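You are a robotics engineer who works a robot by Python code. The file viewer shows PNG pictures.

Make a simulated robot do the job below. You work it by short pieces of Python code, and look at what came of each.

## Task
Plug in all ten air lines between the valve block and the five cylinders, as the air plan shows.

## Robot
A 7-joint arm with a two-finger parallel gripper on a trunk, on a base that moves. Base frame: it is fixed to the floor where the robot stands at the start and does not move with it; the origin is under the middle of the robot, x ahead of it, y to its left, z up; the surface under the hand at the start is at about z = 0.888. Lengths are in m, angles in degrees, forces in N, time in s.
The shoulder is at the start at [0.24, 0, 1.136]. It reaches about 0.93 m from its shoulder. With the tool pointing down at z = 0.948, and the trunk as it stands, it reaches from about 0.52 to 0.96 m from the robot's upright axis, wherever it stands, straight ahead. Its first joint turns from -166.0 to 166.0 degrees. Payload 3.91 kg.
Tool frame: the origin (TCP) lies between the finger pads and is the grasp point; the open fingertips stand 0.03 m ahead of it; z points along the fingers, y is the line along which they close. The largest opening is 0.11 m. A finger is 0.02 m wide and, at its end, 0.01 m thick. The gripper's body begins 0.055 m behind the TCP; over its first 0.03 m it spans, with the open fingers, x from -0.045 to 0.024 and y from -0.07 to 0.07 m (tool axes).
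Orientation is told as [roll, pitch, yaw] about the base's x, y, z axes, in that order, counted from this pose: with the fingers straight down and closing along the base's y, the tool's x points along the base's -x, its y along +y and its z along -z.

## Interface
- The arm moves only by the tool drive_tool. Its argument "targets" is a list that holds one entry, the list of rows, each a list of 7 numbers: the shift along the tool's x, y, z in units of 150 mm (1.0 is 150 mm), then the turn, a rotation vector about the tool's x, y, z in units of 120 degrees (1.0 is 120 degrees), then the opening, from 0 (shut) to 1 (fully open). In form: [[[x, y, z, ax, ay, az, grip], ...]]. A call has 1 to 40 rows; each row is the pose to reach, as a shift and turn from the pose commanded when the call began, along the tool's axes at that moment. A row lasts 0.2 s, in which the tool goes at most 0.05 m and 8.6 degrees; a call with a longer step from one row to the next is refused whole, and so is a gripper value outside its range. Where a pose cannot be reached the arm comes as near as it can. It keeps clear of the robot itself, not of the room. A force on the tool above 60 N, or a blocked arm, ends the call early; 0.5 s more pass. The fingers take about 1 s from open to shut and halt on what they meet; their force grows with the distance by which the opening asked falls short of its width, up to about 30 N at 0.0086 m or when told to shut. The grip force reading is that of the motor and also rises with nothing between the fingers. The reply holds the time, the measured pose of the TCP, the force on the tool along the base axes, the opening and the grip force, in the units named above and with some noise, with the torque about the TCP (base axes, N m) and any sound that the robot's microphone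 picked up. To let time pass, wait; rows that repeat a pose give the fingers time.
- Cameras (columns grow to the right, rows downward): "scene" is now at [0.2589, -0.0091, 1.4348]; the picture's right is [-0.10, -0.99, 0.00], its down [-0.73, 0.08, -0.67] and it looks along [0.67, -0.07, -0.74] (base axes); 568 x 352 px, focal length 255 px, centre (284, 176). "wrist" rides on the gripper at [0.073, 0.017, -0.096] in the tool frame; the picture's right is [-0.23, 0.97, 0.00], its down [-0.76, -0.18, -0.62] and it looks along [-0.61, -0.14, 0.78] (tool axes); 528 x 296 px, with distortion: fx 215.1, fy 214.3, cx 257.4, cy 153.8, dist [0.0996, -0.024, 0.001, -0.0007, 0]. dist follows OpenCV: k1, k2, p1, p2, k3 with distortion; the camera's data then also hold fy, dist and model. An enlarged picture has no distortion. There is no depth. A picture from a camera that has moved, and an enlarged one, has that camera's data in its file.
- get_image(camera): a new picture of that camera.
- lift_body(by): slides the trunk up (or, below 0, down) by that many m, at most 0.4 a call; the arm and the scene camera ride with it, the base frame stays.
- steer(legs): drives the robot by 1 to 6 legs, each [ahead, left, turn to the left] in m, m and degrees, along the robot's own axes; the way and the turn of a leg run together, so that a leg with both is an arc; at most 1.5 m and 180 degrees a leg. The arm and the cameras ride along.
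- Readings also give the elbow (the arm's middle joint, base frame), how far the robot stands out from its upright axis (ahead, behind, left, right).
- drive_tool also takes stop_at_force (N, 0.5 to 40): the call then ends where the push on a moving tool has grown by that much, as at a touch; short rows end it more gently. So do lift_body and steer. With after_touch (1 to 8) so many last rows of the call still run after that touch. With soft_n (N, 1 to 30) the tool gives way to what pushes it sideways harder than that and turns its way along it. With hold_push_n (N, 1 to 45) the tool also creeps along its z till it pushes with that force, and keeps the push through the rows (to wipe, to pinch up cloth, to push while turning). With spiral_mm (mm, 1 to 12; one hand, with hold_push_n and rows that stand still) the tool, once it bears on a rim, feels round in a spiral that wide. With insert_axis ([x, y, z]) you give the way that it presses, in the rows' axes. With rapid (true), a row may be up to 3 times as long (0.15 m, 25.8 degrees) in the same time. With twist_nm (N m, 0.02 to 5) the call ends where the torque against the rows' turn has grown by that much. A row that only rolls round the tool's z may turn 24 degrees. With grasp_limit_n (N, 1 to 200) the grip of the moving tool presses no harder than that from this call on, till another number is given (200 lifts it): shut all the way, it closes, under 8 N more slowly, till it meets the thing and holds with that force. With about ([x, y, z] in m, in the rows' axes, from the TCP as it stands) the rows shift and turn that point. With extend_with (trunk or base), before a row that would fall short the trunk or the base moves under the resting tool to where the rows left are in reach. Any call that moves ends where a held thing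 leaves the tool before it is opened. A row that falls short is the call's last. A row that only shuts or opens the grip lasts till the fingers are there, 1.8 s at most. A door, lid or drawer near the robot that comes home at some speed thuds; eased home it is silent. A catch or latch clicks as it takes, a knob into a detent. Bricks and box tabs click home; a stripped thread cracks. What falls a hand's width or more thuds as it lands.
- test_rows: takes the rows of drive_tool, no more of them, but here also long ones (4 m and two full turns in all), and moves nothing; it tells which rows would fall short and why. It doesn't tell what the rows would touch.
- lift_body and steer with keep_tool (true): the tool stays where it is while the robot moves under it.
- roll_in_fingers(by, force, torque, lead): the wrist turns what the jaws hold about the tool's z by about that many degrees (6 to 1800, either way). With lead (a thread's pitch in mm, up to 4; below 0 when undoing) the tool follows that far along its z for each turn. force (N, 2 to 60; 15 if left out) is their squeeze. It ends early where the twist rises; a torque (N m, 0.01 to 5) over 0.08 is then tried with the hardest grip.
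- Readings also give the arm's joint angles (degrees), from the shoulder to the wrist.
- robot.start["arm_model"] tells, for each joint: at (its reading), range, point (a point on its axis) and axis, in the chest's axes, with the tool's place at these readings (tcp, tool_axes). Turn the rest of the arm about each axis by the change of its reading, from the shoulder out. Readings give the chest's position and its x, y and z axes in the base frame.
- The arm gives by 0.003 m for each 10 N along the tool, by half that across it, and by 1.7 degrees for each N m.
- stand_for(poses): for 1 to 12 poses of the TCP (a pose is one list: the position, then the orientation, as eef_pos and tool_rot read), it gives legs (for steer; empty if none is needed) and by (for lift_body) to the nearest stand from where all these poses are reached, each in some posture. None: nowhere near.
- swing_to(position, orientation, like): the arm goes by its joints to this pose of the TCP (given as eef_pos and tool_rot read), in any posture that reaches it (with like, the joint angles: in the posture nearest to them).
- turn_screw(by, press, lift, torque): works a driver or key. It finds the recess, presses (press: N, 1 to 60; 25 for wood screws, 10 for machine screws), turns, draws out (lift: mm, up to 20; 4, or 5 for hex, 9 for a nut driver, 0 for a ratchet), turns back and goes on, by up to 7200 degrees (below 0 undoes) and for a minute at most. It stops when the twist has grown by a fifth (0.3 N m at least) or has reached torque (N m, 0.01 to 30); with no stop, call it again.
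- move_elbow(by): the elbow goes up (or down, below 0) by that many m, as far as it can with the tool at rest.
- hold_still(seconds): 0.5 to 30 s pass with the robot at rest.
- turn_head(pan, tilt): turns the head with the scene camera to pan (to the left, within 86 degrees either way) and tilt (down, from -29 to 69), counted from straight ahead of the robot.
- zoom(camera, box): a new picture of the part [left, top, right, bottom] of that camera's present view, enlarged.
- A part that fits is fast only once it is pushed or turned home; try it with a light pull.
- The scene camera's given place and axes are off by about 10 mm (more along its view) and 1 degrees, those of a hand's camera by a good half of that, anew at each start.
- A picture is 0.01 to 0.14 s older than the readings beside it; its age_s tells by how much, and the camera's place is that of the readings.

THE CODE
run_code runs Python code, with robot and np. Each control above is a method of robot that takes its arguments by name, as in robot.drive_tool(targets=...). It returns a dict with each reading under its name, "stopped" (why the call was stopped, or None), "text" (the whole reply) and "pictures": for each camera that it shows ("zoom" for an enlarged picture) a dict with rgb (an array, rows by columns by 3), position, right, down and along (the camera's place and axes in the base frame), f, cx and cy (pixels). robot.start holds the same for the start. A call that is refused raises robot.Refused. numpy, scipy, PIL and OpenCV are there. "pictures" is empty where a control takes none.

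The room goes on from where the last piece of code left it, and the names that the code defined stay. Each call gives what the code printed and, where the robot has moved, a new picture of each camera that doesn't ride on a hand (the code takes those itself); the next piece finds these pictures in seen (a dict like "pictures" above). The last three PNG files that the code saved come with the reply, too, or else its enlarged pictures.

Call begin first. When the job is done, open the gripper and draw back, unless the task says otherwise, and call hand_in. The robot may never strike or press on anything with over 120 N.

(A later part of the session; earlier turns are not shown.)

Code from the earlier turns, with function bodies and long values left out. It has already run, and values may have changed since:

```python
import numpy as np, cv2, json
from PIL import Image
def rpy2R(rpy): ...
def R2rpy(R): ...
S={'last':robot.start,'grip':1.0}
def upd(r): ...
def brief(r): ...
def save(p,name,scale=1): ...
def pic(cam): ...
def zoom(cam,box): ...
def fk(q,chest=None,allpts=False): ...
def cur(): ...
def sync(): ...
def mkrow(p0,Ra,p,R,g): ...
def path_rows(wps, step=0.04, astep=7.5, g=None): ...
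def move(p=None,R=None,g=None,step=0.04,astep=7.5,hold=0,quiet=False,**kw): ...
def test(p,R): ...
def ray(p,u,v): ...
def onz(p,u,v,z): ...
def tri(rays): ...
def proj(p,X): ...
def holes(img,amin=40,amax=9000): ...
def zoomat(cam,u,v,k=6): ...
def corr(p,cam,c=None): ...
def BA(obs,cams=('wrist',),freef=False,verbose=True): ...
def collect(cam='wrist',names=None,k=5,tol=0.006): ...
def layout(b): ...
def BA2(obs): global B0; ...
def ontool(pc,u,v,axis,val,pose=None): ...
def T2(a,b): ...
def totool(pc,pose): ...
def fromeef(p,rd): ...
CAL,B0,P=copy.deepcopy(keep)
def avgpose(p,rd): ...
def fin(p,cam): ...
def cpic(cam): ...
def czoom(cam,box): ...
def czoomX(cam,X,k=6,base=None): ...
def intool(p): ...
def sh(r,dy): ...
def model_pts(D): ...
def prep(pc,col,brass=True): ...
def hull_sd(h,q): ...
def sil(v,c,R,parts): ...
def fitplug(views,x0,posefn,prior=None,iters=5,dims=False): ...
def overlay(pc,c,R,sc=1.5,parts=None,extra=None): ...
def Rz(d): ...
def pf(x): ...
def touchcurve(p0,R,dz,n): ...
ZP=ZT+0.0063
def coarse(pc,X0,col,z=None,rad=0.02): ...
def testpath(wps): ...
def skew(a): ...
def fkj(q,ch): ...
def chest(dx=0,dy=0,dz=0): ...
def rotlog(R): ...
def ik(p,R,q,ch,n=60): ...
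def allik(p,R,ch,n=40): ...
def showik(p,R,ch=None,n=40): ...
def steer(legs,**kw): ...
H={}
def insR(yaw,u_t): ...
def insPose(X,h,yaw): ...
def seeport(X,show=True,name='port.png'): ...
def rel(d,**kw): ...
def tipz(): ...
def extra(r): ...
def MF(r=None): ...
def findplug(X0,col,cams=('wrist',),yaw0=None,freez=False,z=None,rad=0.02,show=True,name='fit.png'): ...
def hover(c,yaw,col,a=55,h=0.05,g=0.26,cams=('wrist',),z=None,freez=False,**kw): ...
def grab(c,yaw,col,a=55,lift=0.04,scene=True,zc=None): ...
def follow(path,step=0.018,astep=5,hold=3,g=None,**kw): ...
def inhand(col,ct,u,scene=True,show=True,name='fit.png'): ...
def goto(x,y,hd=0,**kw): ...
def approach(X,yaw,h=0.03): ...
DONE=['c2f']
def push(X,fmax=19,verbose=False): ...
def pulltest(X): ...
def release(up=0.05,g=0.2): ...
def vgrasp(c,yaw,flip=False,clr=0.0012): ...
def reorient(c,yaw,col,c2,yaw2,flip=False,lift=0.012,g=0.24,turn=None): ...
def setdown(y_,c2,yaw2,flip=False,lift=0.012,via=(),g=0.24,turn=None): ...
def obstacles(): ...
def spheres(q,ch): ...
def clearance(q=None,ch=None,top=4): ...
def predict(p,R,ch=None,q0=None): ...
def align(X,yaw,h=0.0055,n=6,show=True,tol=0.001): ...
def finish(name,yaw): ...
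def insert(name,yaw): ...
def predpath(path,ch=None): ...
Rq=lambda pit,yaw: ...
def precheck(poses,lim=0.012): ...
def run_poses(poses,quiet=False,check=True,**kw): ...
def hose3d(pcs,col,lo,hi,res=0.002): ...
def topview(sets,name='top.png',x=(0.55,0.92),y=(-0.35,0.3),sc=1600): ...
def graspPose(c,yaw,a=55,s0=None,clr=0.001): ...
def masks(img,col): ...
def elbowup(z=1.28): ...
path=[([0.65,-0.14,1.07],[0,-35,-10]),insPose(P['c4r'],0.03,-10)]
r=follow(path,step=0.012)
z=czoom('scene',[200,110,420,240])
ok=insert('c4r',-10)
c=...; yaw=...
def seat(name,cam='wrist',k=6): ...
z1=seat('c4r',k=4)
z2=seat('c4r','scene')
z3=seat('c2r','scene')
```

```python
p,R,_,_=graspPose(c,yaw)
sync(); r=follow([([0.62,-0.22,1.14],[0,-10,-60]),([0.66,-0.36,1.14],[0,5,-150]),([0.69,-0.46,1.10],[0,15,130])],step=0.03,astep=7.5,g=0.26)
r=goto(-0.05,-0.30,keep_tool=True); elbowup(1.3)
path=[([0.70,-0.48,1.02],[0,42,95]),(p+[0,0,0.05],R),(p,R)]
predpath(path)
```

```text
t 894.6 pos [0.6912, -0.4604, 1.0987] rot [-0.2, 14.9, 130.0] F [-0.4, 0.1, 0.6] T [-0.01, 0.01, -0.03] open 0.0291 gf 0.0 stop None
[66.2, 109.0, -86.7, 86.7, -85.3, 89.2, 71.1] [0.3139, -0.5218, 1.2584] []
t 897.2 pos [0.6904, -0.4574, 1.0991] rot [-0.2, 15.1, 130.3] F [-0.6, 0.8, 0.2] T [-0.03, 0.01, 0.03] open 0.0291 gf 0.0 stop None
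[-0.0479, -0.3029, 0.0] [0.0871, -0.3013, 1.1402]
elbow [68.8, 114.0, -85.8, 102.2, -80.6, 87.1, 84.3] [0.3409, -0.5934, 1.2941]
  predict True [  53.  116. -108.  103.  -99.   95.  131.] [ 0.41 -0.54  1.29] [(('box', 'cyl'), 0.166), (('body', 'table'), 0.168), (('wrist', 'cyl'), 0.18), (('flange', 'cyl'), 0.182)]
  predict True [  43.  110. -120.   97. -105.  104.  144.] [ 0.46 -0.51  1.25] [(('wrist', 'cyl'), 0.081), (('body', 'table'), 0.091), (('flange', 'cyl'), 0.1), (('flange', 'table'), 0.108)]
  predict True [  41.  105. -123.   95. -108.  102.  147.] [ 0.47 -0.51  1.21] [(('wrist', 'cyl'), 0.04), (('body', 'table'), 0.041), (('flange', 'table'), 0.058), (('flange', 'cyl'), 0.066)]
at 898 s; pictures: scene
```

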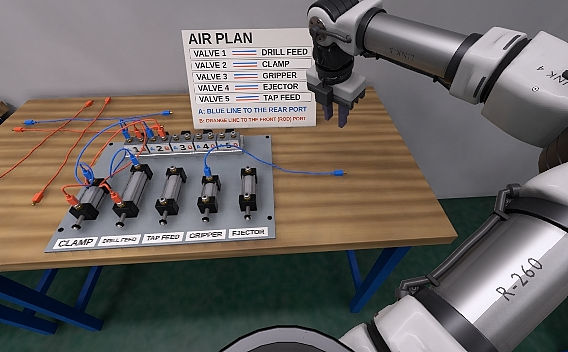

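```python
r=follow(path[:1],step=0.025,astep=7)
c,yaw=hover(c,yaw,'b',step=0.02); print(clearance())
save(np.array(Image.open('fit.png')),'a.png')
ok=grab(c,yaw,'b')
```

```text
t 899.8 pos [0.7021, -0.4807, 1.0201] rot [0.2, 41.9, 95.3] F [0.3, 0.4, 0.7] T [0.02, -0.01, -0.01] open 0.0291 gf 0.0 stop None
[54.9, 110.9, -102.5, 102.9, -104.0, 101.0, 129.4] [0.4152, -0.5607, 1.2619] []
t 901.4 pos [0.6986, -0.4842, 0.9564] rot [-0.4, 55.1, 85.5] F [-0.3, -0.8, -0.1] T [0.0, 0.02, 0.04] open 0.0291 gf 0.1 stop None
[44.4, 107.4, -116.7, 97.8, -108.1, 106.7, 143.4] [0.4611, -0.5214, 1.2303]
plug [ 696.2 -500.6  885.5  -94.    -0.6   -0.1] (0.04, 1.0, 200)
[(('wrist', 'cyl'), 0.08), (('body', 'table'), 0.092), (('flange', 'cyl'), 0.1), (('flange', 'table'), 0.108)]
t 903.6 pos [0.6963, -0.4833, 0.9062] rot [0.4, 54.5, 86.7] F [-0.3, -0.3, -0.3] T [0.05, 0.03, 0.0] open 0.0291 gf 0.0 stop None
  at [-1.1  0.5  0.6]
t 905.2 pos [0.6962, -0.4833, 0.9063] rot [0.4, 54.5, 86.7] F [0.2, 0.4, 0.5] T [0.02, -0.03, 0.01] open 0.0116 gf 29.8 stop None
t 906.3 pos [0.6966, -0.4838, 0.9447] rot [0.5, 54.5, 86.8] F [0.2, 0.2, -0.3] T [0.02, -0.01, 0.01] open 0.0116 gf 29.7 stop None
  scene says [-0.8 -2.8 -2. ] (0.057, 0.92, 62)
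inhand d [ 0.2  0.6 -0.4] ang [-0.1 -0.4 -0.6] (0.028, 0.89, 90)
at 906 s; pictures: scene, a.png, fit.png
```

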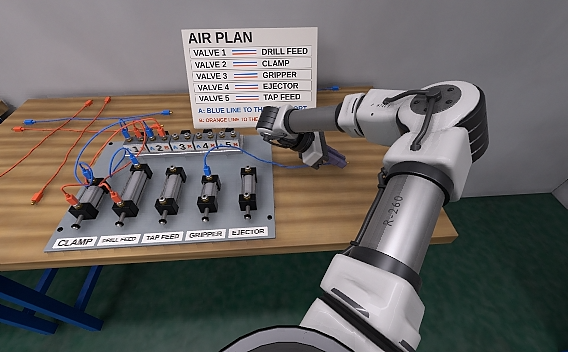

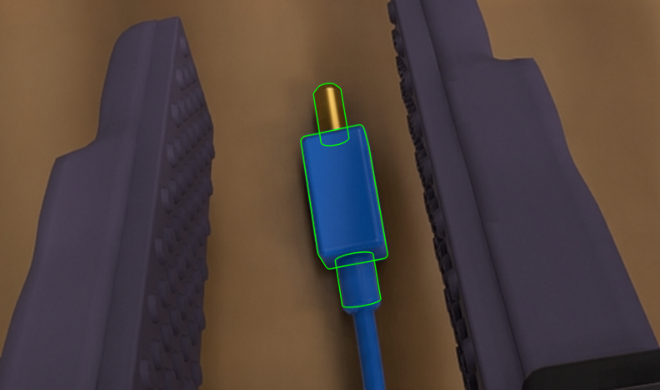

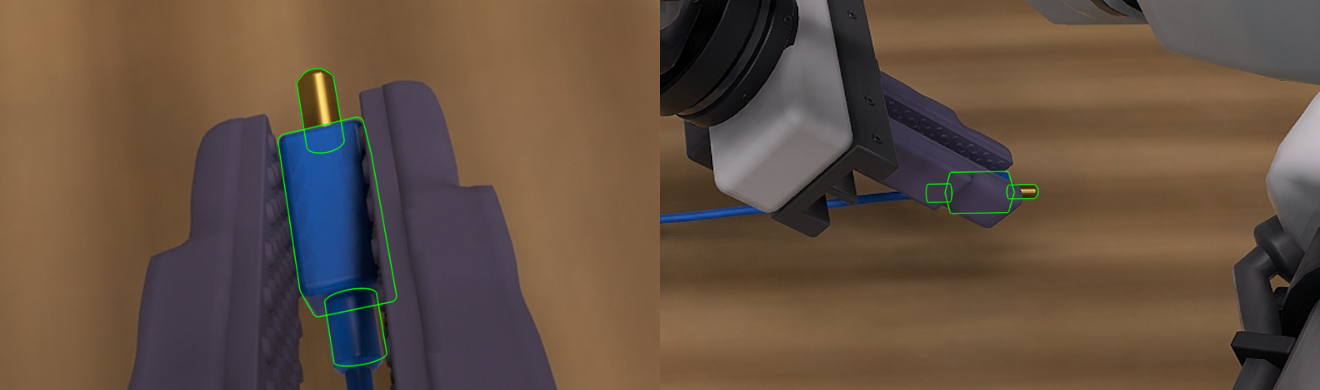

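```python
sync(); r=follow([([0.70,-0.43,1.06],[0,25,88]),([0.72,-0.33,1.13],[0,-10,88])],step=0.015,astep=6)
r=goto(-0.06,-0.10,keep_tool=True); print(r['joint angles'],r['elbow'])
path=[([0.77,-0.16,1.16],[0,-30,85]),([0.82,-0.05,1.10],[0,-35,82]),insPose(P['3A']+[0,-0.004,0],0.03,82)]
predpath(path+[insPose(P['3A'],-0.012,82)])
r=follow(path,step=0.012,astep=5,stop_at_force=3)
c_t,u_t,q=inhand('b',H['ct'],H['ut']); H.update(c=c_t,u=u_t)
z=czoom('scene',[200,90,380,220]); save(z,'a.png',2)
save(cpic('wrist'),'w.png',2)
```

```text
t 910.6 pos [0.7204, -0.3301, 1.1302] rot [-0.1, -10.0, 87.7] F [0.7, -0.6, 0.6] T [0.0, -0.01, 0.02] open 0.0116 gf 29.7 stop None
[52.9, 105.4, -77.2, 87.8, -67.3, 96.2, 132.0] [0.4263, -0.5572, 1.241] []
t 915.2 pos [0.7201, -0.3313, 1.1291] rot [-0.1, -9.9, 87.7] F [-0.1, -0.4, -0.1] T [0.01, -0.01, -0.02] open 0.0116 gf 30.7 stop None
[-0.0622, -0.0966, -0.1] [0.0761, -0.1002, 1.1391]
[61.5, 103.5, -78.2, 68.4, -71.5, 103.2, 104.4] [0.3712, -0.3905, 1.2303]
  predict True [ 49. 100. -72.  67. -60.  96. 121.] [ 0.43 -0.35  1.21] [(('body', 'card'), 0.196), (('body', 'arcs'), 0.197), (('body', 'plugs'), 0.224), (('box', 'arcs'), 0.23)]
  predict True [ 38.  95. -76.  65. -64.  84. 128.] [ 0.48 -0.3   1.18] [(('body', 'card'), 0.139), (('body', 'arcs'), 0.144), (('cam', 'arcs'), 0.153), (('box', 'arcs'), 0.155)]
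  predict True [ 38.  89. -79.  65. -67.  80. 124.] [ 0.48 -0.3   1.14] [(('box', 'arcs'), 0.09), (('body', 'arcs'), 0.091), (('cam', 'valve'), 0.098), (('body', 'valve'), 0.103)]
  predict True [ 38.  86. -81.  66. -69.  77. 123.] [ 0.48 -0.3   1.12] [(('cam', 'valve'), 0.059), (('box', 'arcs'), 0.06), (('body', 'valve'), 0.062), (('body', 'arcs'), 0.071)]
t 931.7 pos [0.8307, -0.0549, 1.0239] rot [0.7, -34.5, 81.4] F [0.7, -0.3, -0.5] T [-0.05, 0.01, 0.04] open 0.0116 gf 30.0 stop None
[38.3, 89.9, -80.1, 64.7, -65.6, 79.6, 124.1] [0.4798, -0.2935, 1.1411] []
  scene says [-1.2 -0.9  0.9] (0.03, 0.94, 77)
inhand d [ 0.3  0.7 -0.7] ang [-0.1 -0.4 -1. ] (0.051, 0.93, 88)
at 932 s; pictures: scene, fit.png, a.png, w.png
```

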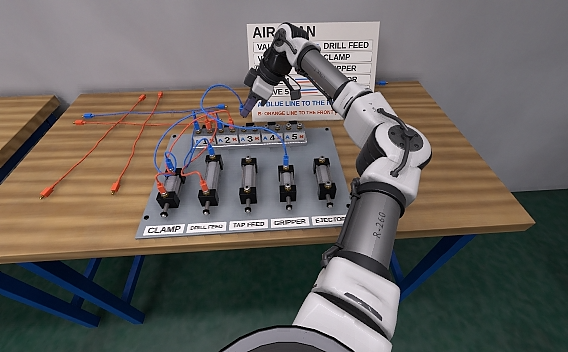

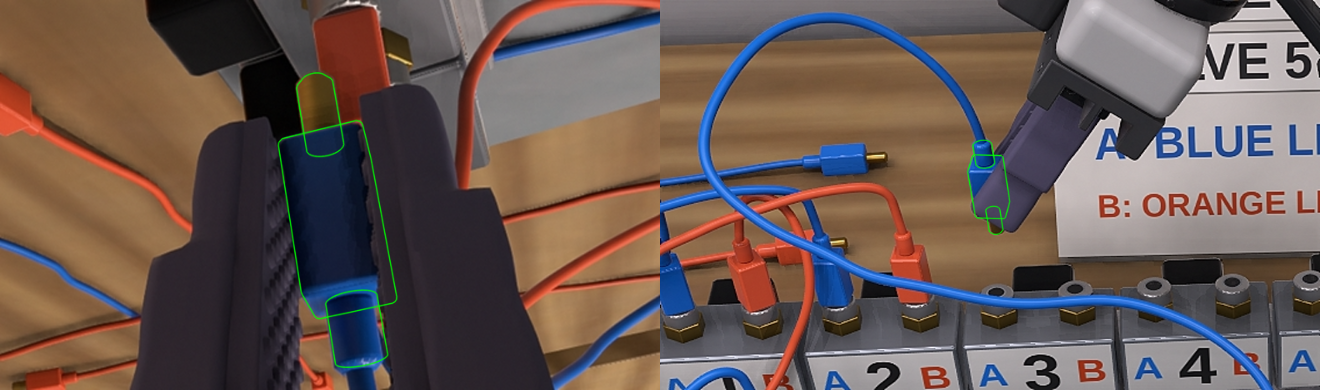

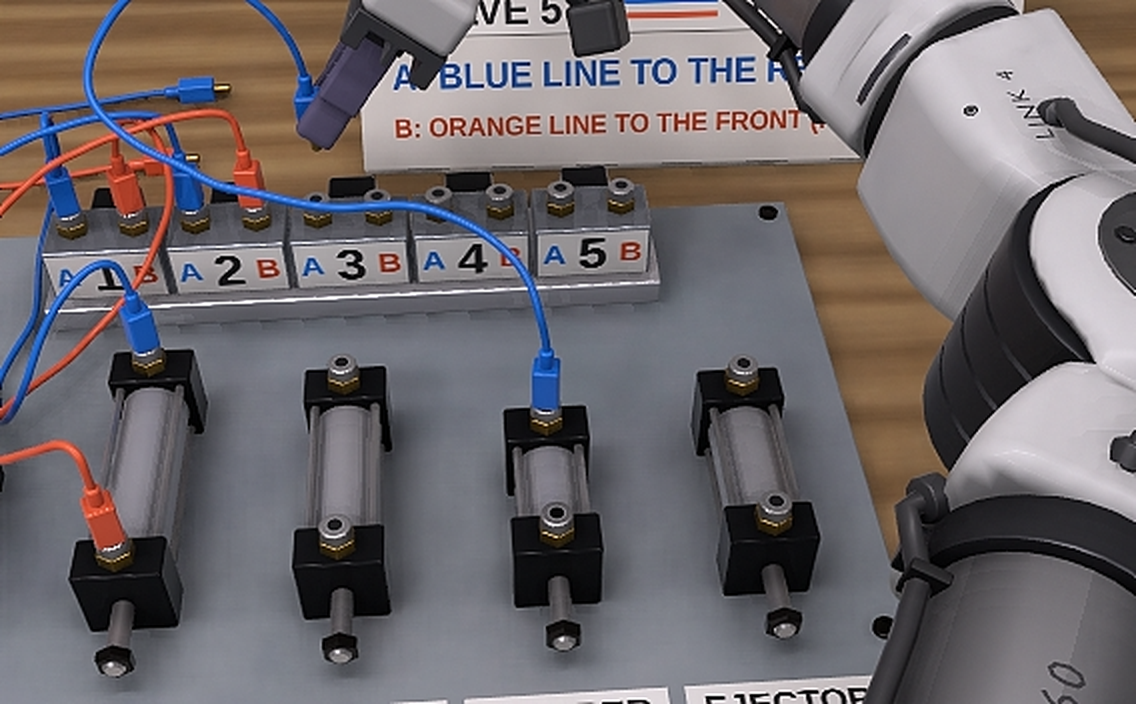

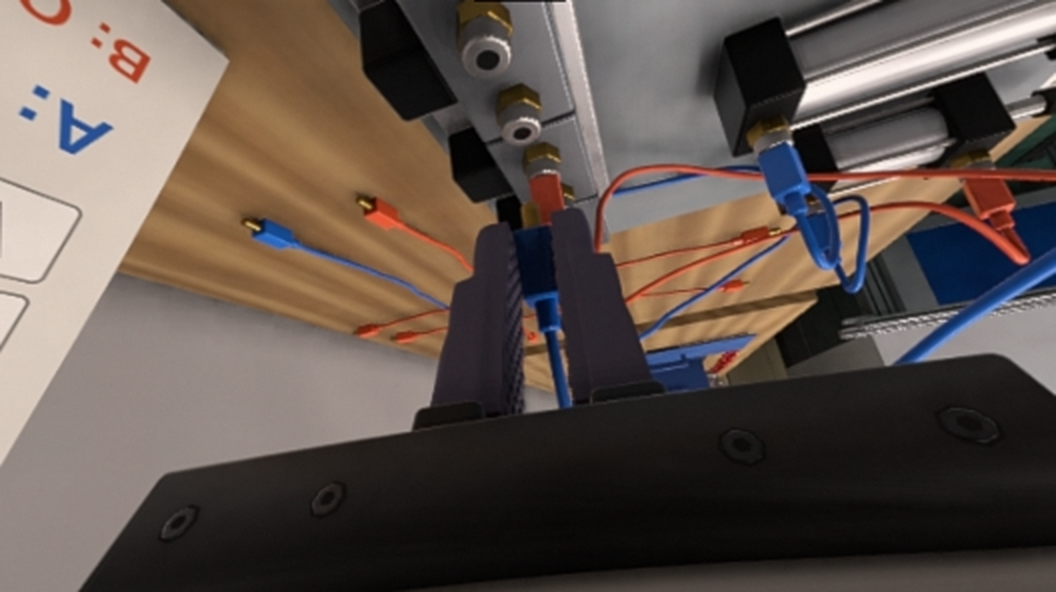

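```python
ok=insert('3A',82)
if ok:
    release()
    sync(); r=follow([([0.78,-0.22,1.14],[0,-20,90])],step=0.025)
    save(cpic('wrist'),'w.png',2)
    z=czoom('scene',[170,70,350,220]); save(z,'a.png',2)
```

```text
tip-port (along,lat,up) mm [-3.9 -1.7 31.5] elev 39
seen-port (along,lat) mm -0.7 0.1 axes [12.1 18.6]
tip-port (along,lat,up) mm [-1.2  0.2  4.8] elev 32
seen-port (along,lat) mm -2.3 1.1 axes [10.6 20.1]
  err mm [-0.9  0.2  0.7] ang 0.18
   -11.4 [1.01 1.3  9.46] ['heard: snap']
push [(3.0, -0.4), (0.8, 0.2), (-1.0, -0.5), (-1.7, 1.8), (-3.3, 2.4), (-4.0, 4.3), (-4.8, 5.2), (-5.2, 6.5), (-5.5, 8.7), (-6.8, 11.2), (-11.4, 9.5), (-10.9, 9.8), (-10.9, 13.9), (-10.9, 17.4), (-10.8, 20.4)] snap True F [-1.46  0.58 20.44] tip [  0.2  -0.4 -10.8]
tip-port (along,lat,up) mm [ -0.3  -0.3 -10.8] elev 26
hole not seen
pull True [-0.79 -2.63 -5.  ] moved 0.0 []
t 956.2 pos [0.823, -0.095, 1.0501] rot [1.0, -34.6, 81.5] F [1.1, -0.5, 0.0] T [0.0, 0.02, 0.02] open 0.0218 gf 0.0 stop None
t 958.3 pos [0.7823, -0.2213, 1.1413] rot [0.3, -20.3, 90.0] F [0.1, -0.4, 0.3] T [0.01, -0.01, 0.0] open 0.0218 gf 0.0 stop None
[46.5, 103.8, -79.0, 56.2, -63.9, 101.9, 106.8] [0.4386, -0.328, 1.2295] []
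at 958 s; pictures: scene, port.png, w.png, a.png
```

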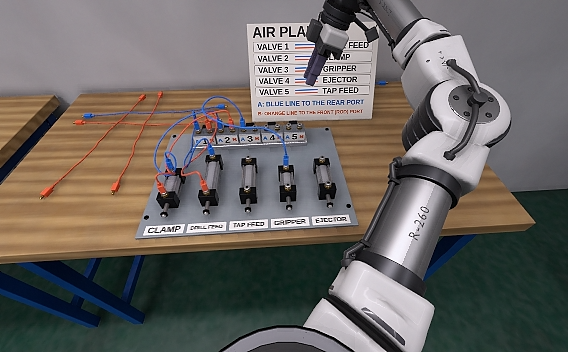

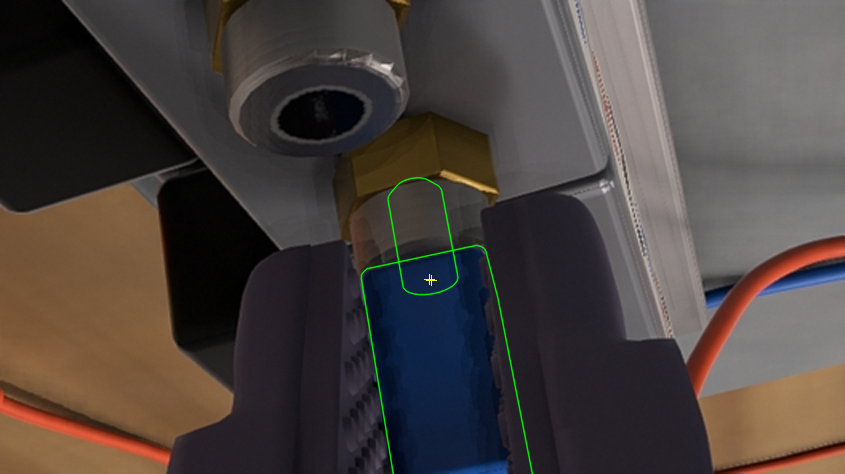

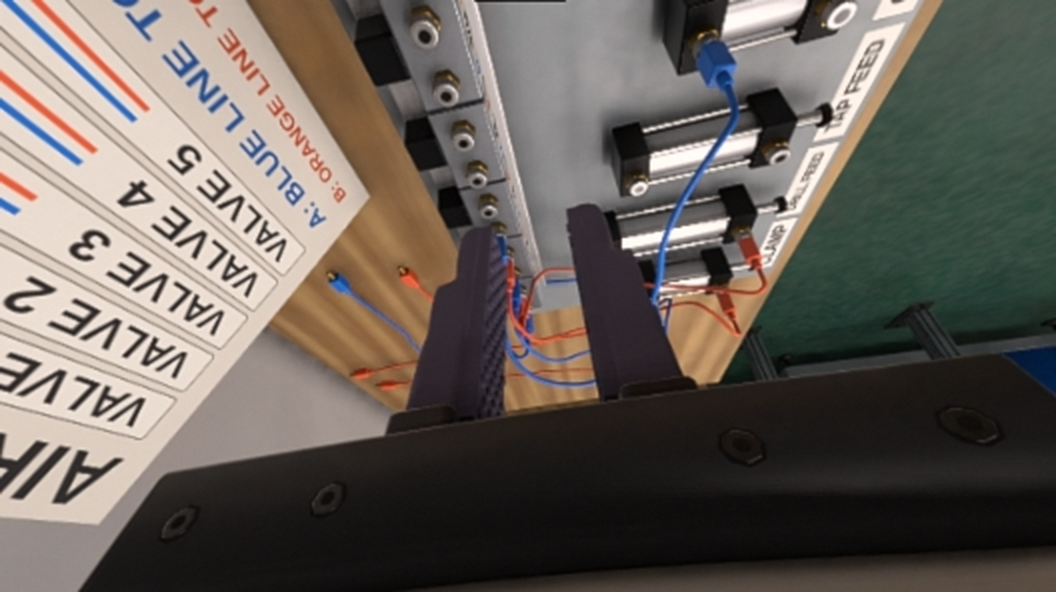

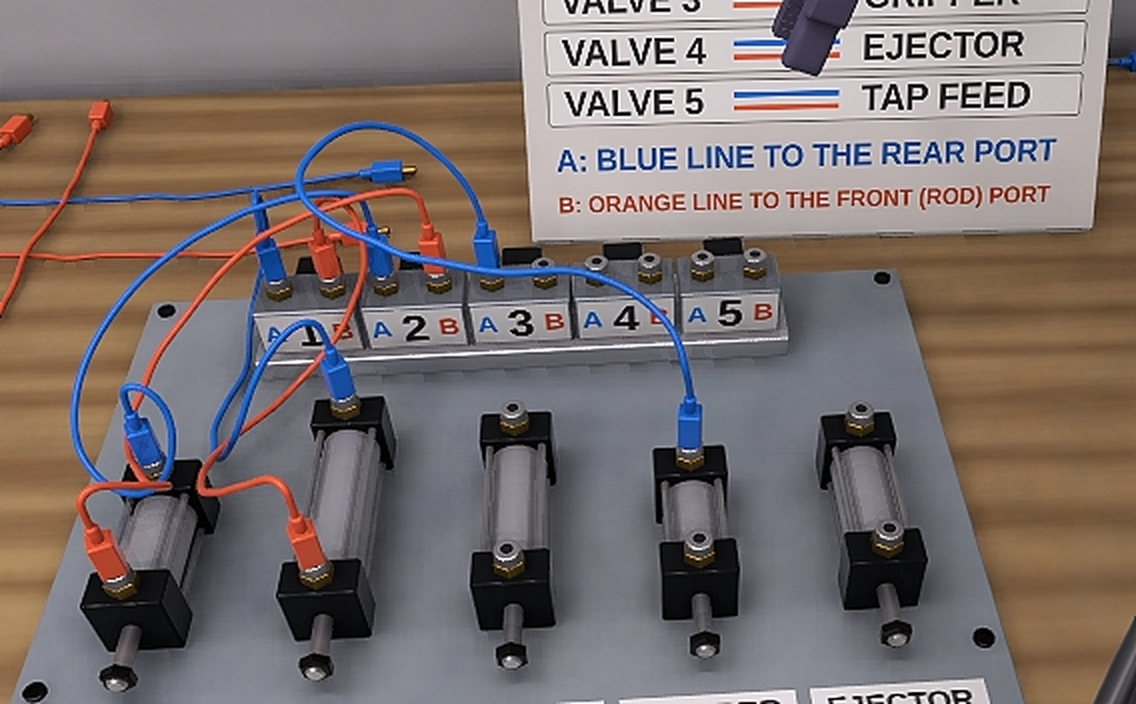

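```python
SOFT=[np.array(p_) for p_ in ([0.675,-0.13,1.04],[0.70,-0.08,1.07],[0.72,-0.02,1.07],[0.75,0.04,1.07],[0.79,0.04,1.08],[0.82,0.0,1.06],[0.78,0.2,1.0],[0.81,0.14,1.02])]
_ob=obstacles
def obstacles():
    O=_ob(); O['arcs']=np.vstack([O['arcs']]+SOFT); return O
sync(); r=follow([([0.68,-0.20,1.19],[0,-5,140]),([0.62,-0.12,1.20],[0,5,-140]),([0.60,-0.02,1.19],[0,10,-60]),([0.60,0.0,1.17],[0,15,-5])],step=0.03,astep=7.5,g=0.26)
r=goto(0.0,0.23)
c,yaw,_=findplug([0.6837,0.3222],'o',('scene',),rad=0.02,yaw0=180,show=False)
p,R,_,_=graspPose(c,yaw); predpath([(p+[0,0,0.05],R),(p,R)])
c,yaw=hover(c,yaw,'o',step=0.03); predict(*graspPose(c,yaw)[:2])
```

```text
t 967.0 pos [0.5988, -0.002, 1.1672] rot [-0.1, 14.9, -5.0] F [0.0, 0.0, -0.6] T [0.01, -0.03, -0.05] open 0.0289 gf 0.1 stop None
[39.4, 107.7, -71.2, 94.9, -55.3, 111.8, -108.8] [0.4548, -0.2908, 1.2559] []
t 970.4 pos [0.6634, 0.3234, 1.1684] rot [-0.2, 14.9, -5.2] F [0.0, 0.8, 0.1] T [-0.02, 0.01, -0.03] open 0.0289 gf 0.0 stop None
[-0.0007, 0.2251, -0.2] [0.1389, 0.2252, 1.1352]
plug [683.7 322.  885.8 179.2   0.7   0.4] (0.069, 0.98, 195)
  predict True [  22.   97. -112.   67.  -38.  115. -135.] [0.58 0.12 1.17] [(('body', 'arcs'), 0.045), (('fore', 'arcs'), 0.065), (('flange', 'arcs'), 0.084), (('elbow', 'arcs'), 0.084)]
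  predict True [  21.   93. -114.   65.  -41.  112. -138.] [0.59 0.12 1.14] [(('fore', 'arcs'), 0.028), (('body', 'table'), 0.042), (('elbow', 'arcs'), 0.055), (('body', 'arcs'), 0.057)]
t 972.6 pos [0.6995, 0.3214, 0.9542] rot [-0.2, 54.9, -1.2] F [-1.1, 0.1, 0.2] T [-0.03, 0.02, 0.0] open 0.0289 gf 0.0 stop None
[22.8, 97.2, -110.9, 67.4, -37.7, 115.1, -134.8] [0.5813, 0.1174, 1.1646]
plug [683.6 322.1 885.8 179.4  -0.8   0.1] (0.06, 0.98, 199)
  predict True [  21.   93. -113.   65.  -41.  113. -138.] [0.59 0.12 1.14] [(('fore', 'arcs'), 0.027), (('body', 'table'), 0.042), (('elbow', 'arcs'), 0.052), (('body', 'arcs'), 0.057)]
at 973 s; pictures: scene, fit.png
```

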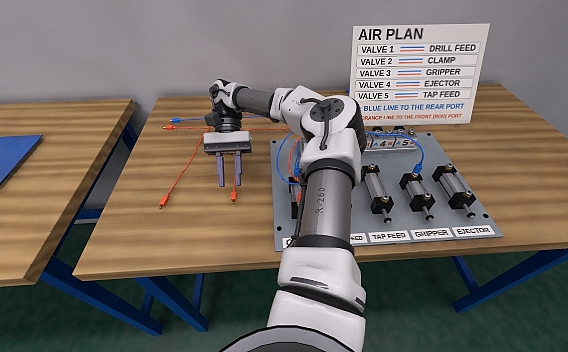

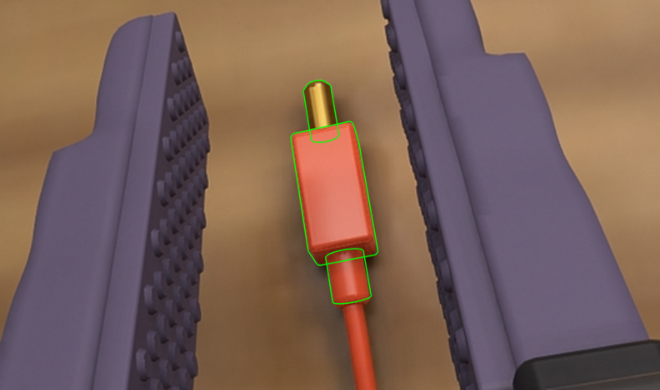

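```python
print(c,yaw,DONE)
ok=grab(c,yaw,'o')
print(ok,H)
print(S['eef_pos'] if 'eef_pos' in S else list(S.keys()))
```

```text
[0.6836309  0.32205852 0.88581628] 179.44930799086342 ['c2f', '1A', 'c2r', '1B', 'c1f', 'c1r', '2A', '2B', 'c4r', '3A']
t 975.1 pos [0.7005, 0.3207, 0.9059] rot [0.7, 54.9, 0.3] F [0.3, 0.8, 3.0] T [-0.04, 0.0, 0.02] open 0.0288 gf 0.0 stop None
  at [ 0.  -1.2  0.3]
t 976.5 pos [0.7008, 0.3202, 0.9058] rot [0.3, 54.8, -0.2] F [0.1, -1.5, 2.7] T [-0.07, 0.02, 0.02] open 0.0117 gf 30.1 stop None
t 977.7 pos [0.7014, 0.3203, 0.9449] rot [0.5, 54.9, -0.1] F [-0.9, 0.4, -0.7] T [0.0, 0.0, 0.01] open 0.0117 gf 30.1 stop None
  scene says [-0.8  0.1 -0.5] (0.074, 0.95, 96)
inhand d [1.4 0.6 0.3] ang [-0.3 -0.1 -0.3] (0.029, 0.96, 91)
True {'c': array([-0.00544671,  0.00055109,  0.02563431]), 'u': array([ 0.57188132, -0.0046636 ,  0.82032311]), 'col': 'o', 'ct': array([-0.00680565,  0.        ,  0.02532174]), 'ut': array([0.57357644, 0.        , 0.81915204])}
['last', 'grip', 'p', 'R', 's0']
at 978 s; pictures: scene, fit.png
```

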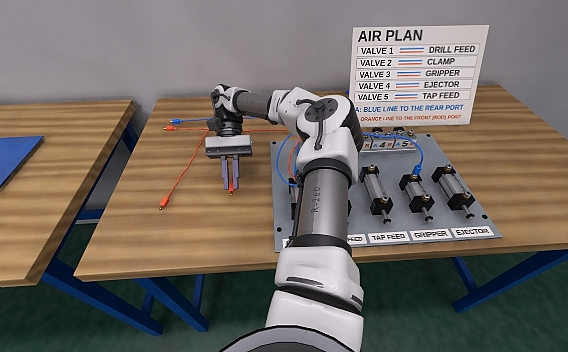

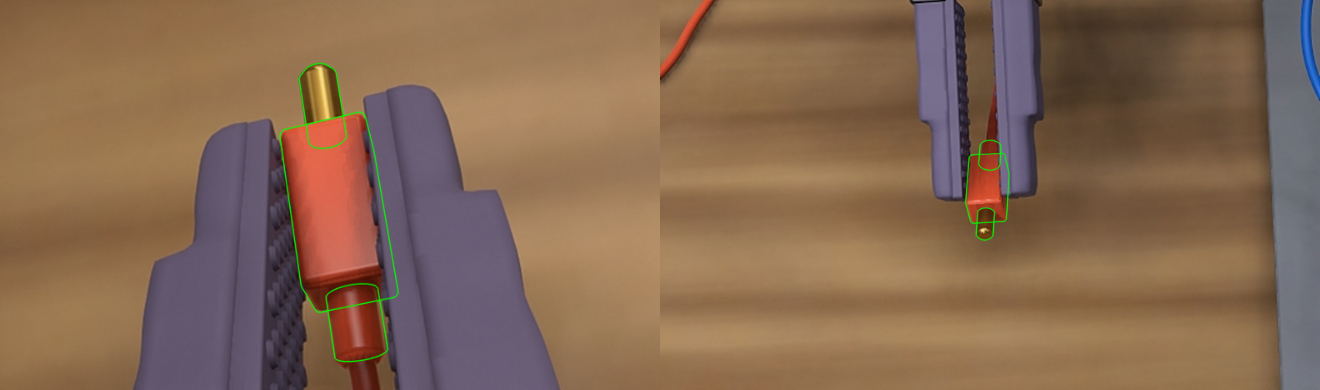

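```python
sync(); elbowup(1.28)
path=[([0.71,0.32,1.06],[0,20,0]),([0.73,0.32,1.18],[0,-30,0]),([0.75,0.32,1.30],[0,-60,0]),([0.76,0.32,1.42],[0,-80,0]),([0.76,0.32,1.50],[0,-88,0])]
predpath(path)
```

```text
elbow [10.2, 110.7, -144.2, 66.2, -15.6, 105.6, -154.4] [0.588, 0.1832, 1.2399]
  predict True [  32.  124. -110.   89.  -40.   89. -137.] [0.51 0.09 1.33] [(('body', 'arcs'), 0.126), (('box', 'arcs'), 0.148), (('body', 'plugs'), 0.166), (('flange', 'arcs'), 0.177)]
  predict True [  53.  124.  -76.  113.  -81.   76. -112.] [0.44 0.01 1.35] [(('body', 'arcs'), 0.234), (('body', 'plugs'), 0.26), (('cam', 'arcs'), 0.267), (('box', 'arcs'), 0.271)]
  predict True [  58.  124.  -64.  117. -105.   74. -105.] [ 0.42 -0.    1.35] [(('upper', 'arcs'), 0.304), (('cam', 'arcs'), 0.307), (('elbow', 'arcs'), 0.316), (('body', 'arcs'), 0.32)]
  predict True [  57.  124.  -57.  112. -121.   74. -106.] [0.42 0.   1.36] [(('upper', 'arcs'), 0.304), (('elbow', 'arcs'), 0.318), (('upper', 'plugs'), 0.322), (('elbow', 'plugs'), 0.343)]
  predict True [  53.  124.  -52.  105. -126.   74. -112.] [0.43 0.01 1.36] [(('upper', 'arcs'), 0.3), (('elbow', 'arcs'), 0.312), (('upper', 'plugs'), 0.319), (('elbow', 'plugs'), 0.338)]
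at 979 s; pictures: scene
```

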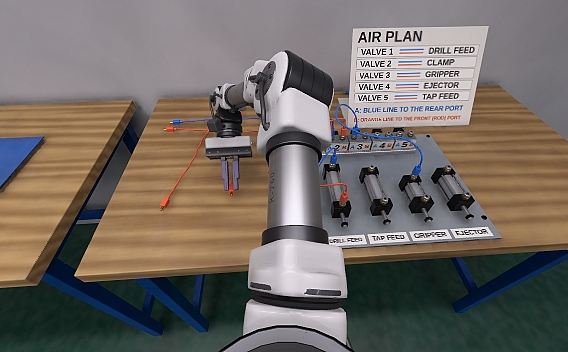

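```python
r=follow(path[:3],step=0.02,astep=6,hold=1)
save(cpic('scene'),'a.png',2)
r=follow(path[3:],step=0.015,astep=6,hold=3)
r=upd(robot.hold_still(seconds=1.5))
save(cpic('scene'),'b.png',2); save(cpic('wrist'),'c.png',2)
```

```text
t 983.9 pos [0.7498, 0.3196, 1.3009] rot [0.2, -60.1, -0.3] F [0.5, 0.4, -1.3] T [0.02, -0.05, 0.01] open 0.0117 gf 30.4 stop None
[49.1, 110.0, -57.8, 117.0, -114.5, 89.1, -109.9] [0.4794, -0.0073, 1.2806] []
t 988.2 pos [0.7603, 0.3204, 1.4998] rot [-1.6, -88.0, 1.5] F [1.2, -0.3, -0.5] T [0.01, -0.04, 0.0] open 0.0117 gf 30.1 stop None
[42.8, 113.9, -46.7, 104.9, -134.9, 84.8, -120.5] [0.4907, 0.0245, 1.3064] []
at 990 s; pictures: scene, a.png, b.png, c.png
```

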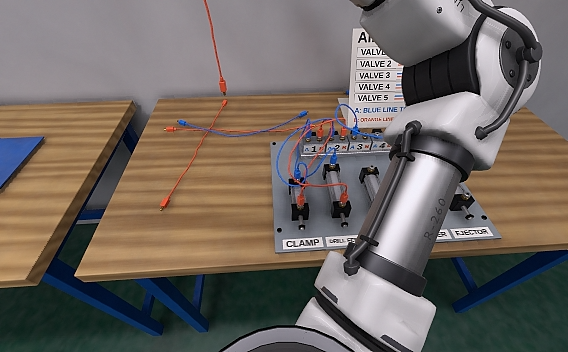

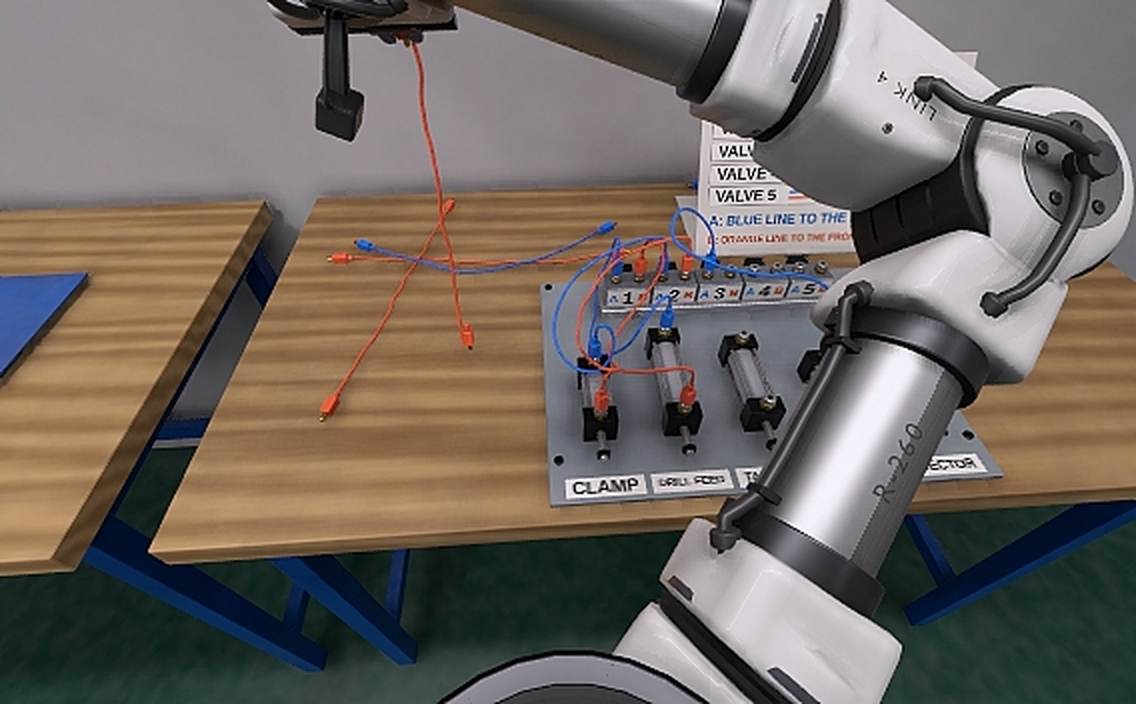

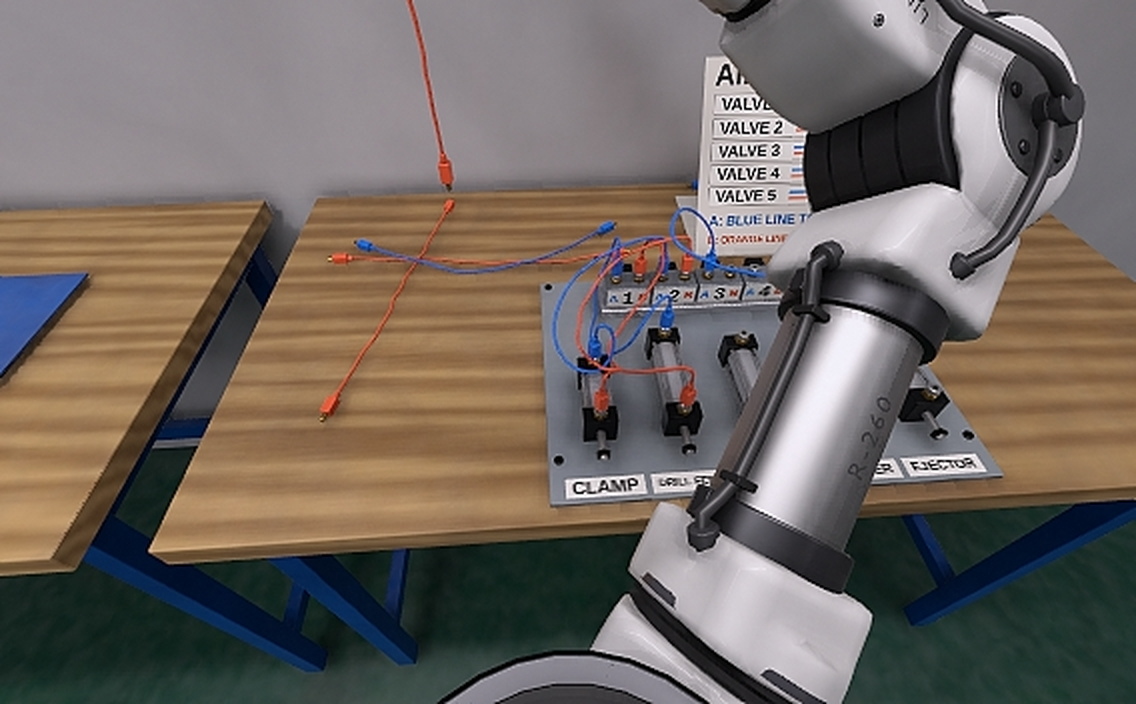

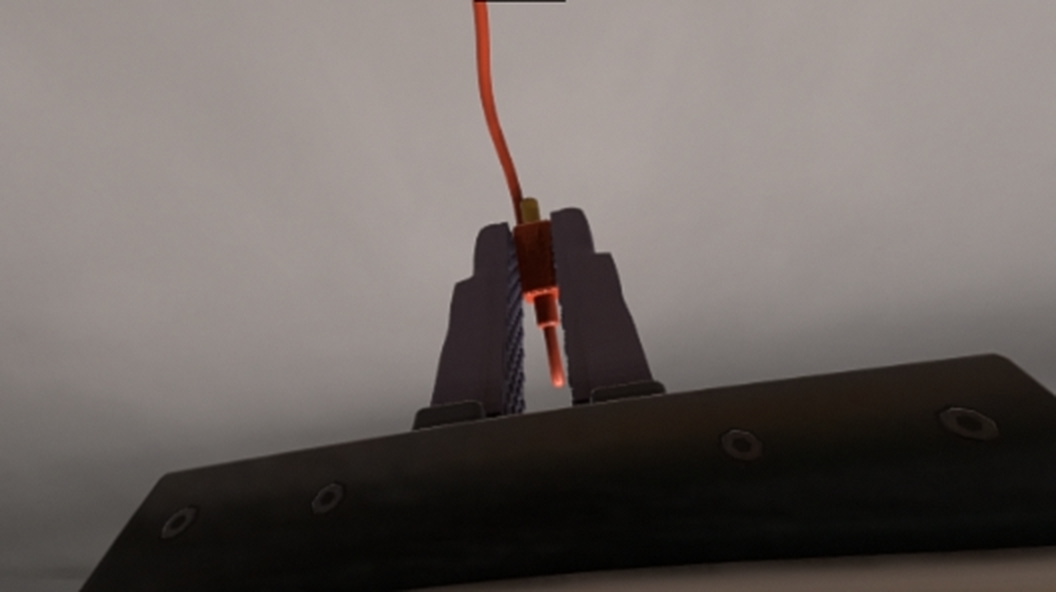

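```python
r=goto(-0.24,0.225); r=goto(-0.24,-0.33); sync()
print(cur()[0], S['last']['robot x, y, heading'])
path=[([0.54,-0.45,1.48],[0,-85,0]),([0.54,-0.64,1.42],[0,-76,0]),([0.54,-0.64,1.34],[0,-66,0])]
predpath(path)
ch=chest(0.13,0)
gl=[([0.54,-0.64,1.34],[0,-66,0]),([0.545,-0.54,1.265],[0,-60,0]),([0.555,-0.42,1.20],[0,-52,0]),([0.57,-0.28,1.12],[0,-43,0]),insPose(P['c4f'],0.05,0)]
predpath(gl,ch=ch)
```

```text
t 992.0 pos [0.5189, 0.3214, 1.4997] rot [-1.5, -88.0, 1.6] F [-0.1, -0.5, -0.2] T [0.0, 0.05, -0.02] open 0.0117 gf 29.9 stop None
[-0.2427, 0.2218, -0.1] [-0.1037, 0.2239, 1.1389]
t 996.9 pos [0.522, -0.2267, 1.5008] rot [-2.3, -88.1, 2.4] F [0.1, -0.8, 0.5] T [0.0, 0.02, -0.03] open 0.0117 gf 30.1 stop None
[-0.2376, -0.3207, -0.3] [-0.0992, -0.3212, 1.1404]
[ 0.522  -0.2267  1.5008] [-0.2376, -0.3207, -0.3]
  predict True [  62.   98.  -37.  102. -123.   73. -144.] [ 0.18 -0.62  1.22] [(('cam', 'table'), 0.506), (('cam', 'cyl'), 0.507), (('cam', 'arcs'), 0.515), (('body', 'arcs'), 0.535)]
  predict True [  71.   90.  -34.   87. -108.   71. -172.] [ 0.14 -0.66  1.17] [(('body', 'table'), 0.532), (('upper', 'cyl'), 0.554), (('cam', 'cyl'), 0.57), (('elbow', 'cyl'), 0.573)]
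  predict True [  73.   86.  -38.   92. -108.   77. -171.] [ 0.13 -0.66  1.14] [(('body', 'table'), 0.464), (('flange', 'table'), 0.471), (('cam', 'cyl'), 0.532), (('body', 'cyl'), 0.535)]
  predict True [  83.   79.  -28.  108. -102.   88. -169.] [ 0.19 -0.68  1.1 ] [(('upper', 'cyl'), 0.454), (('body', 'table'), 0.464), (('flange', 'table'), 0.471), (('elbow', 'cyl'), 0.528)]
  predict True [  82.   75.  -36.  125. -106.   92. -153.] [ 0.2  -0.67  1.07] [(('body', 'table'), 0.396), (('flange', 'table'), 0.408), (('body', 'cyl'), 0.423), (('cam', 'cyl'), 0.428)]
  predict True [  73.   78.  -46.  136. -111.   98. -134.] [ 0.26 -0.66  1.09] [(('body', 'cyl'), 0.315), (('cam', 'cyl'), 0.33), (('body', 'arcs'), 0.336), (('body', 'table'), 0.339)]
  predict True [  54.   82.  -61.  137. -118.  104. -111.] [ 0.36 -0.6   1.11] [(('body', 'arcs'), 0.201), (('body', 'cyl'), 0.215), (('body', 'plugs'), 0.232), (('box', 'arcs'), 0.232)]
  predict True [  33.   81.  -75.  127. -124.  106.  -97.] [ 0.45 -0.49  1.1 ] [(('box', 'arcs'), 0.112), (('body', 'arcs'), 0.119), (('body', 'cyl'), 0.136), (('elbow', 'table'), 0.137)]
at 997 s; pictures: scene
```

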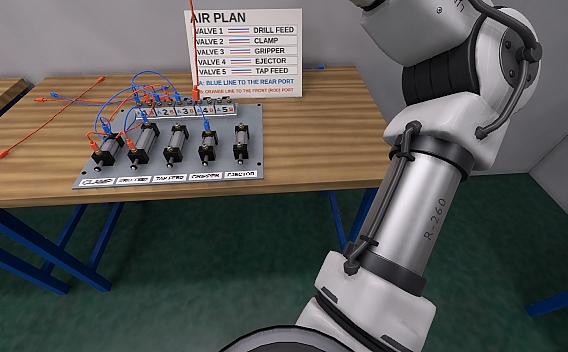

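```python
r=follow(path,step=0.02,astep=5,hold=2)
r=goto(-0.12,-0.33,keep_tool=True); sync(); elbowup(1.3)
r=upd(robot.hold_still(seconds=1.5)); sync()
print(cur())
save(cpic('scene'),'a.png',2); save(cpic('wrist'),'c.png',2)
```

```text
t 1005.9 pos [0.5362, -0.6399, 1.3372] rot [-0.2, -66.2, -0.1] F [-1.1, -0.2, 0.4] T [-0.02, -0.02, -0.02] open 0.0117 gf 29.7 stop None
[73.5, 85.5, -38.2, 92.7, -108.3, 76.8, -170.4] [0.1246, -0.6629, 1.1376] []
t 1008.9 pos [0.5414, -0.6383, 1.3381] rot [-0.1, -65.8, 0.0] F [0.2, -0.3, 0.0] T [-0.02, -0.02, 0.0] open 0.0117 gf 29.9 stop None
[-0.1181, -0.3292, 0.3] [0.0201, -0.3303, 1.1414]
elbow [113.1, 110.3, -59.4, 108.2, -67.9, 44.8, -171.2] [0.021, -0.6439, 1.2811]
(array([ 0.5411, -0.6381,  1.3385]), array([[-0.40832486, -0.00364278,  0.91282941],
       [-0.002138  ,  0.99999311,  0.00303426],
       [-0.91283418, -0.00071267, -0.40832984]]))
at 1012 s; pictures: scene, a.png, c.png
```

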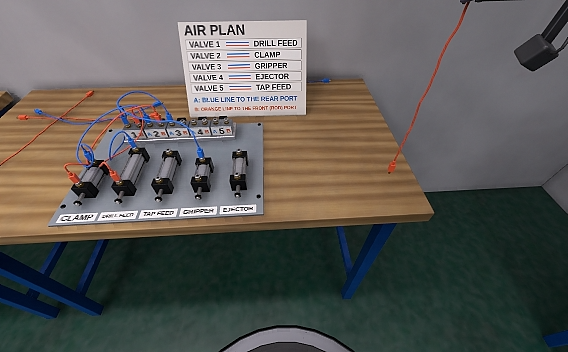

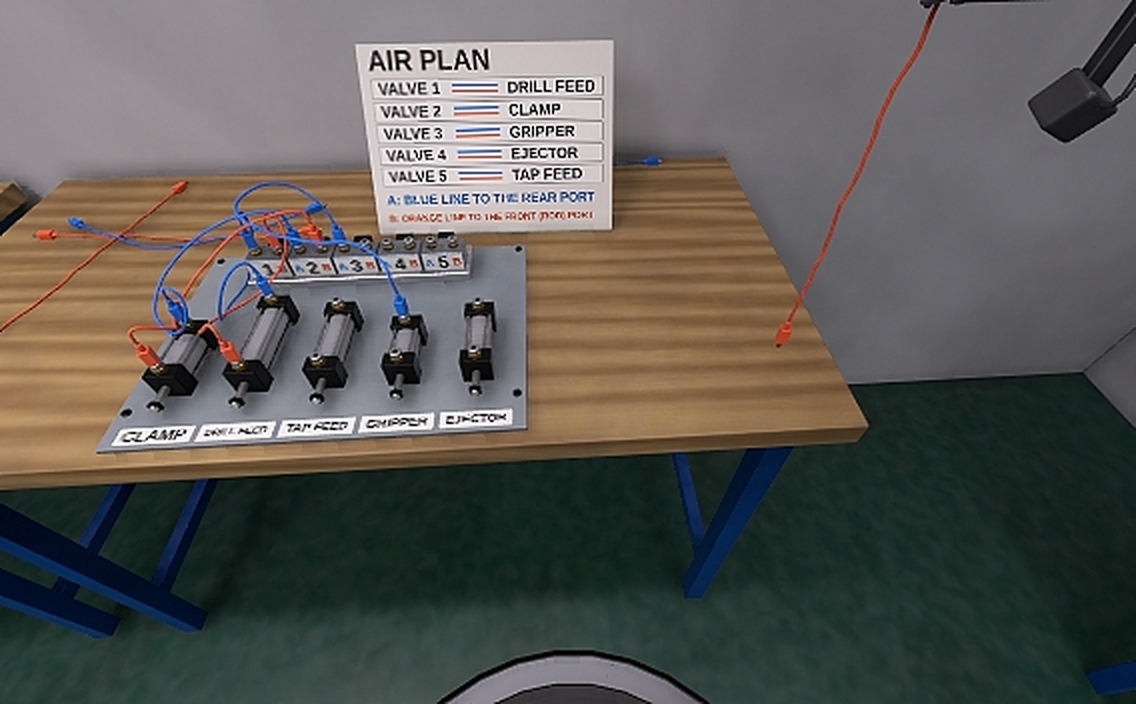

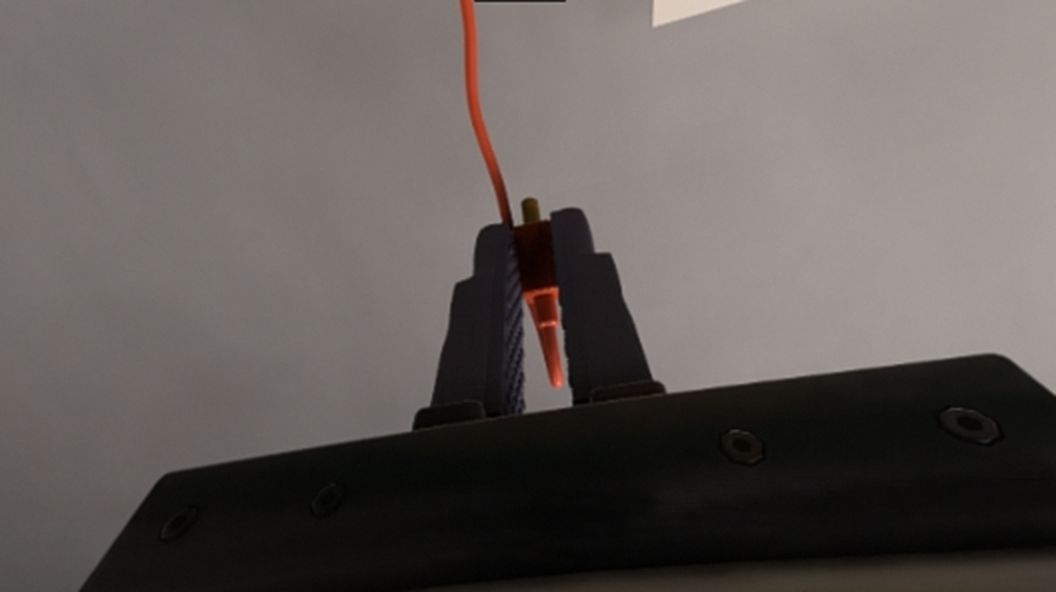

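```python
pc=cpic('scene')
for z in (0.90,0.92,0.94): print(onz(pc,389,173,z))
gl=[([0.55,-0.55,1.285],[0,-61,0]),([0.56,-0.42,1.21],[0,-53,0]),([0.57,-0.28,1.125],[0,-43,0]),insPose(P['c4f'],0.06,0)]
predpath(gl)
r=follow(gl[:2],step=0.015,astep=4,hold=1)
save(cpic('scene'),'a.png',2)
```

```text
[ 0.60400489 -0.66084524  0.9       ]
[ 0.58683808 -0.64838678  0.92      ]
[ 0.56967126 -0.63592831  0.94      ]
  predict True [ 115.  118.  -62.  121.  -75.   38. -153.] [ 0.02 -0.62  1.32] [(('body', 'table'), 0.415), (('flange', 'table'), 0.426), (('body', 'cyl'), 0.442), (('cam', 'cyl'), 0.444)]
  predict True [ 102.  124.  -64.  133.  -92.   46. -122.] [ 0.09 -0.62  1.35] [(('cam', 'table'), 0.309), (('body', 'cyl'), 0.321), (('cam', 'cyl'), 0.333), (('body', 'arcs'), 0.339)]
  predict True [  69.  124.  -76.  135. -101.   63.  -98.] [ 0.26 -0.59  1.35] [(('body', 'arcs'), 0.204), (('body', 'cyl'), 0.22), (('box', 'arcs'), 0.235), (('body', 'plugs'), 0.236)]
  predict True [  36.  121.  -94.  125. -103.   69.  -83.] [ 0.39 -0.48  1.33] [(('box', 'arcs'), 0.118), (('body', 'arcs'), 0.123), (('body', 'cyl'), 0.145), (('body', 'plugs'), 0.154)]
t 1016.0 pos [0.5606, -0.4215, 1.2089] rot [0.0, -53.2, -0.3] F [-0.3, 0.0, -0.5] T [0.03, 0.01, 0.01] open 0.0116 gf 29.6 stop None
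[93.0, 108.9, -61.0, 133.8, -98.7, 62.1, -123.2] [0.1349, -0.6648, 1.2748] []
at 1016 s; pictures: scene, a.png
```

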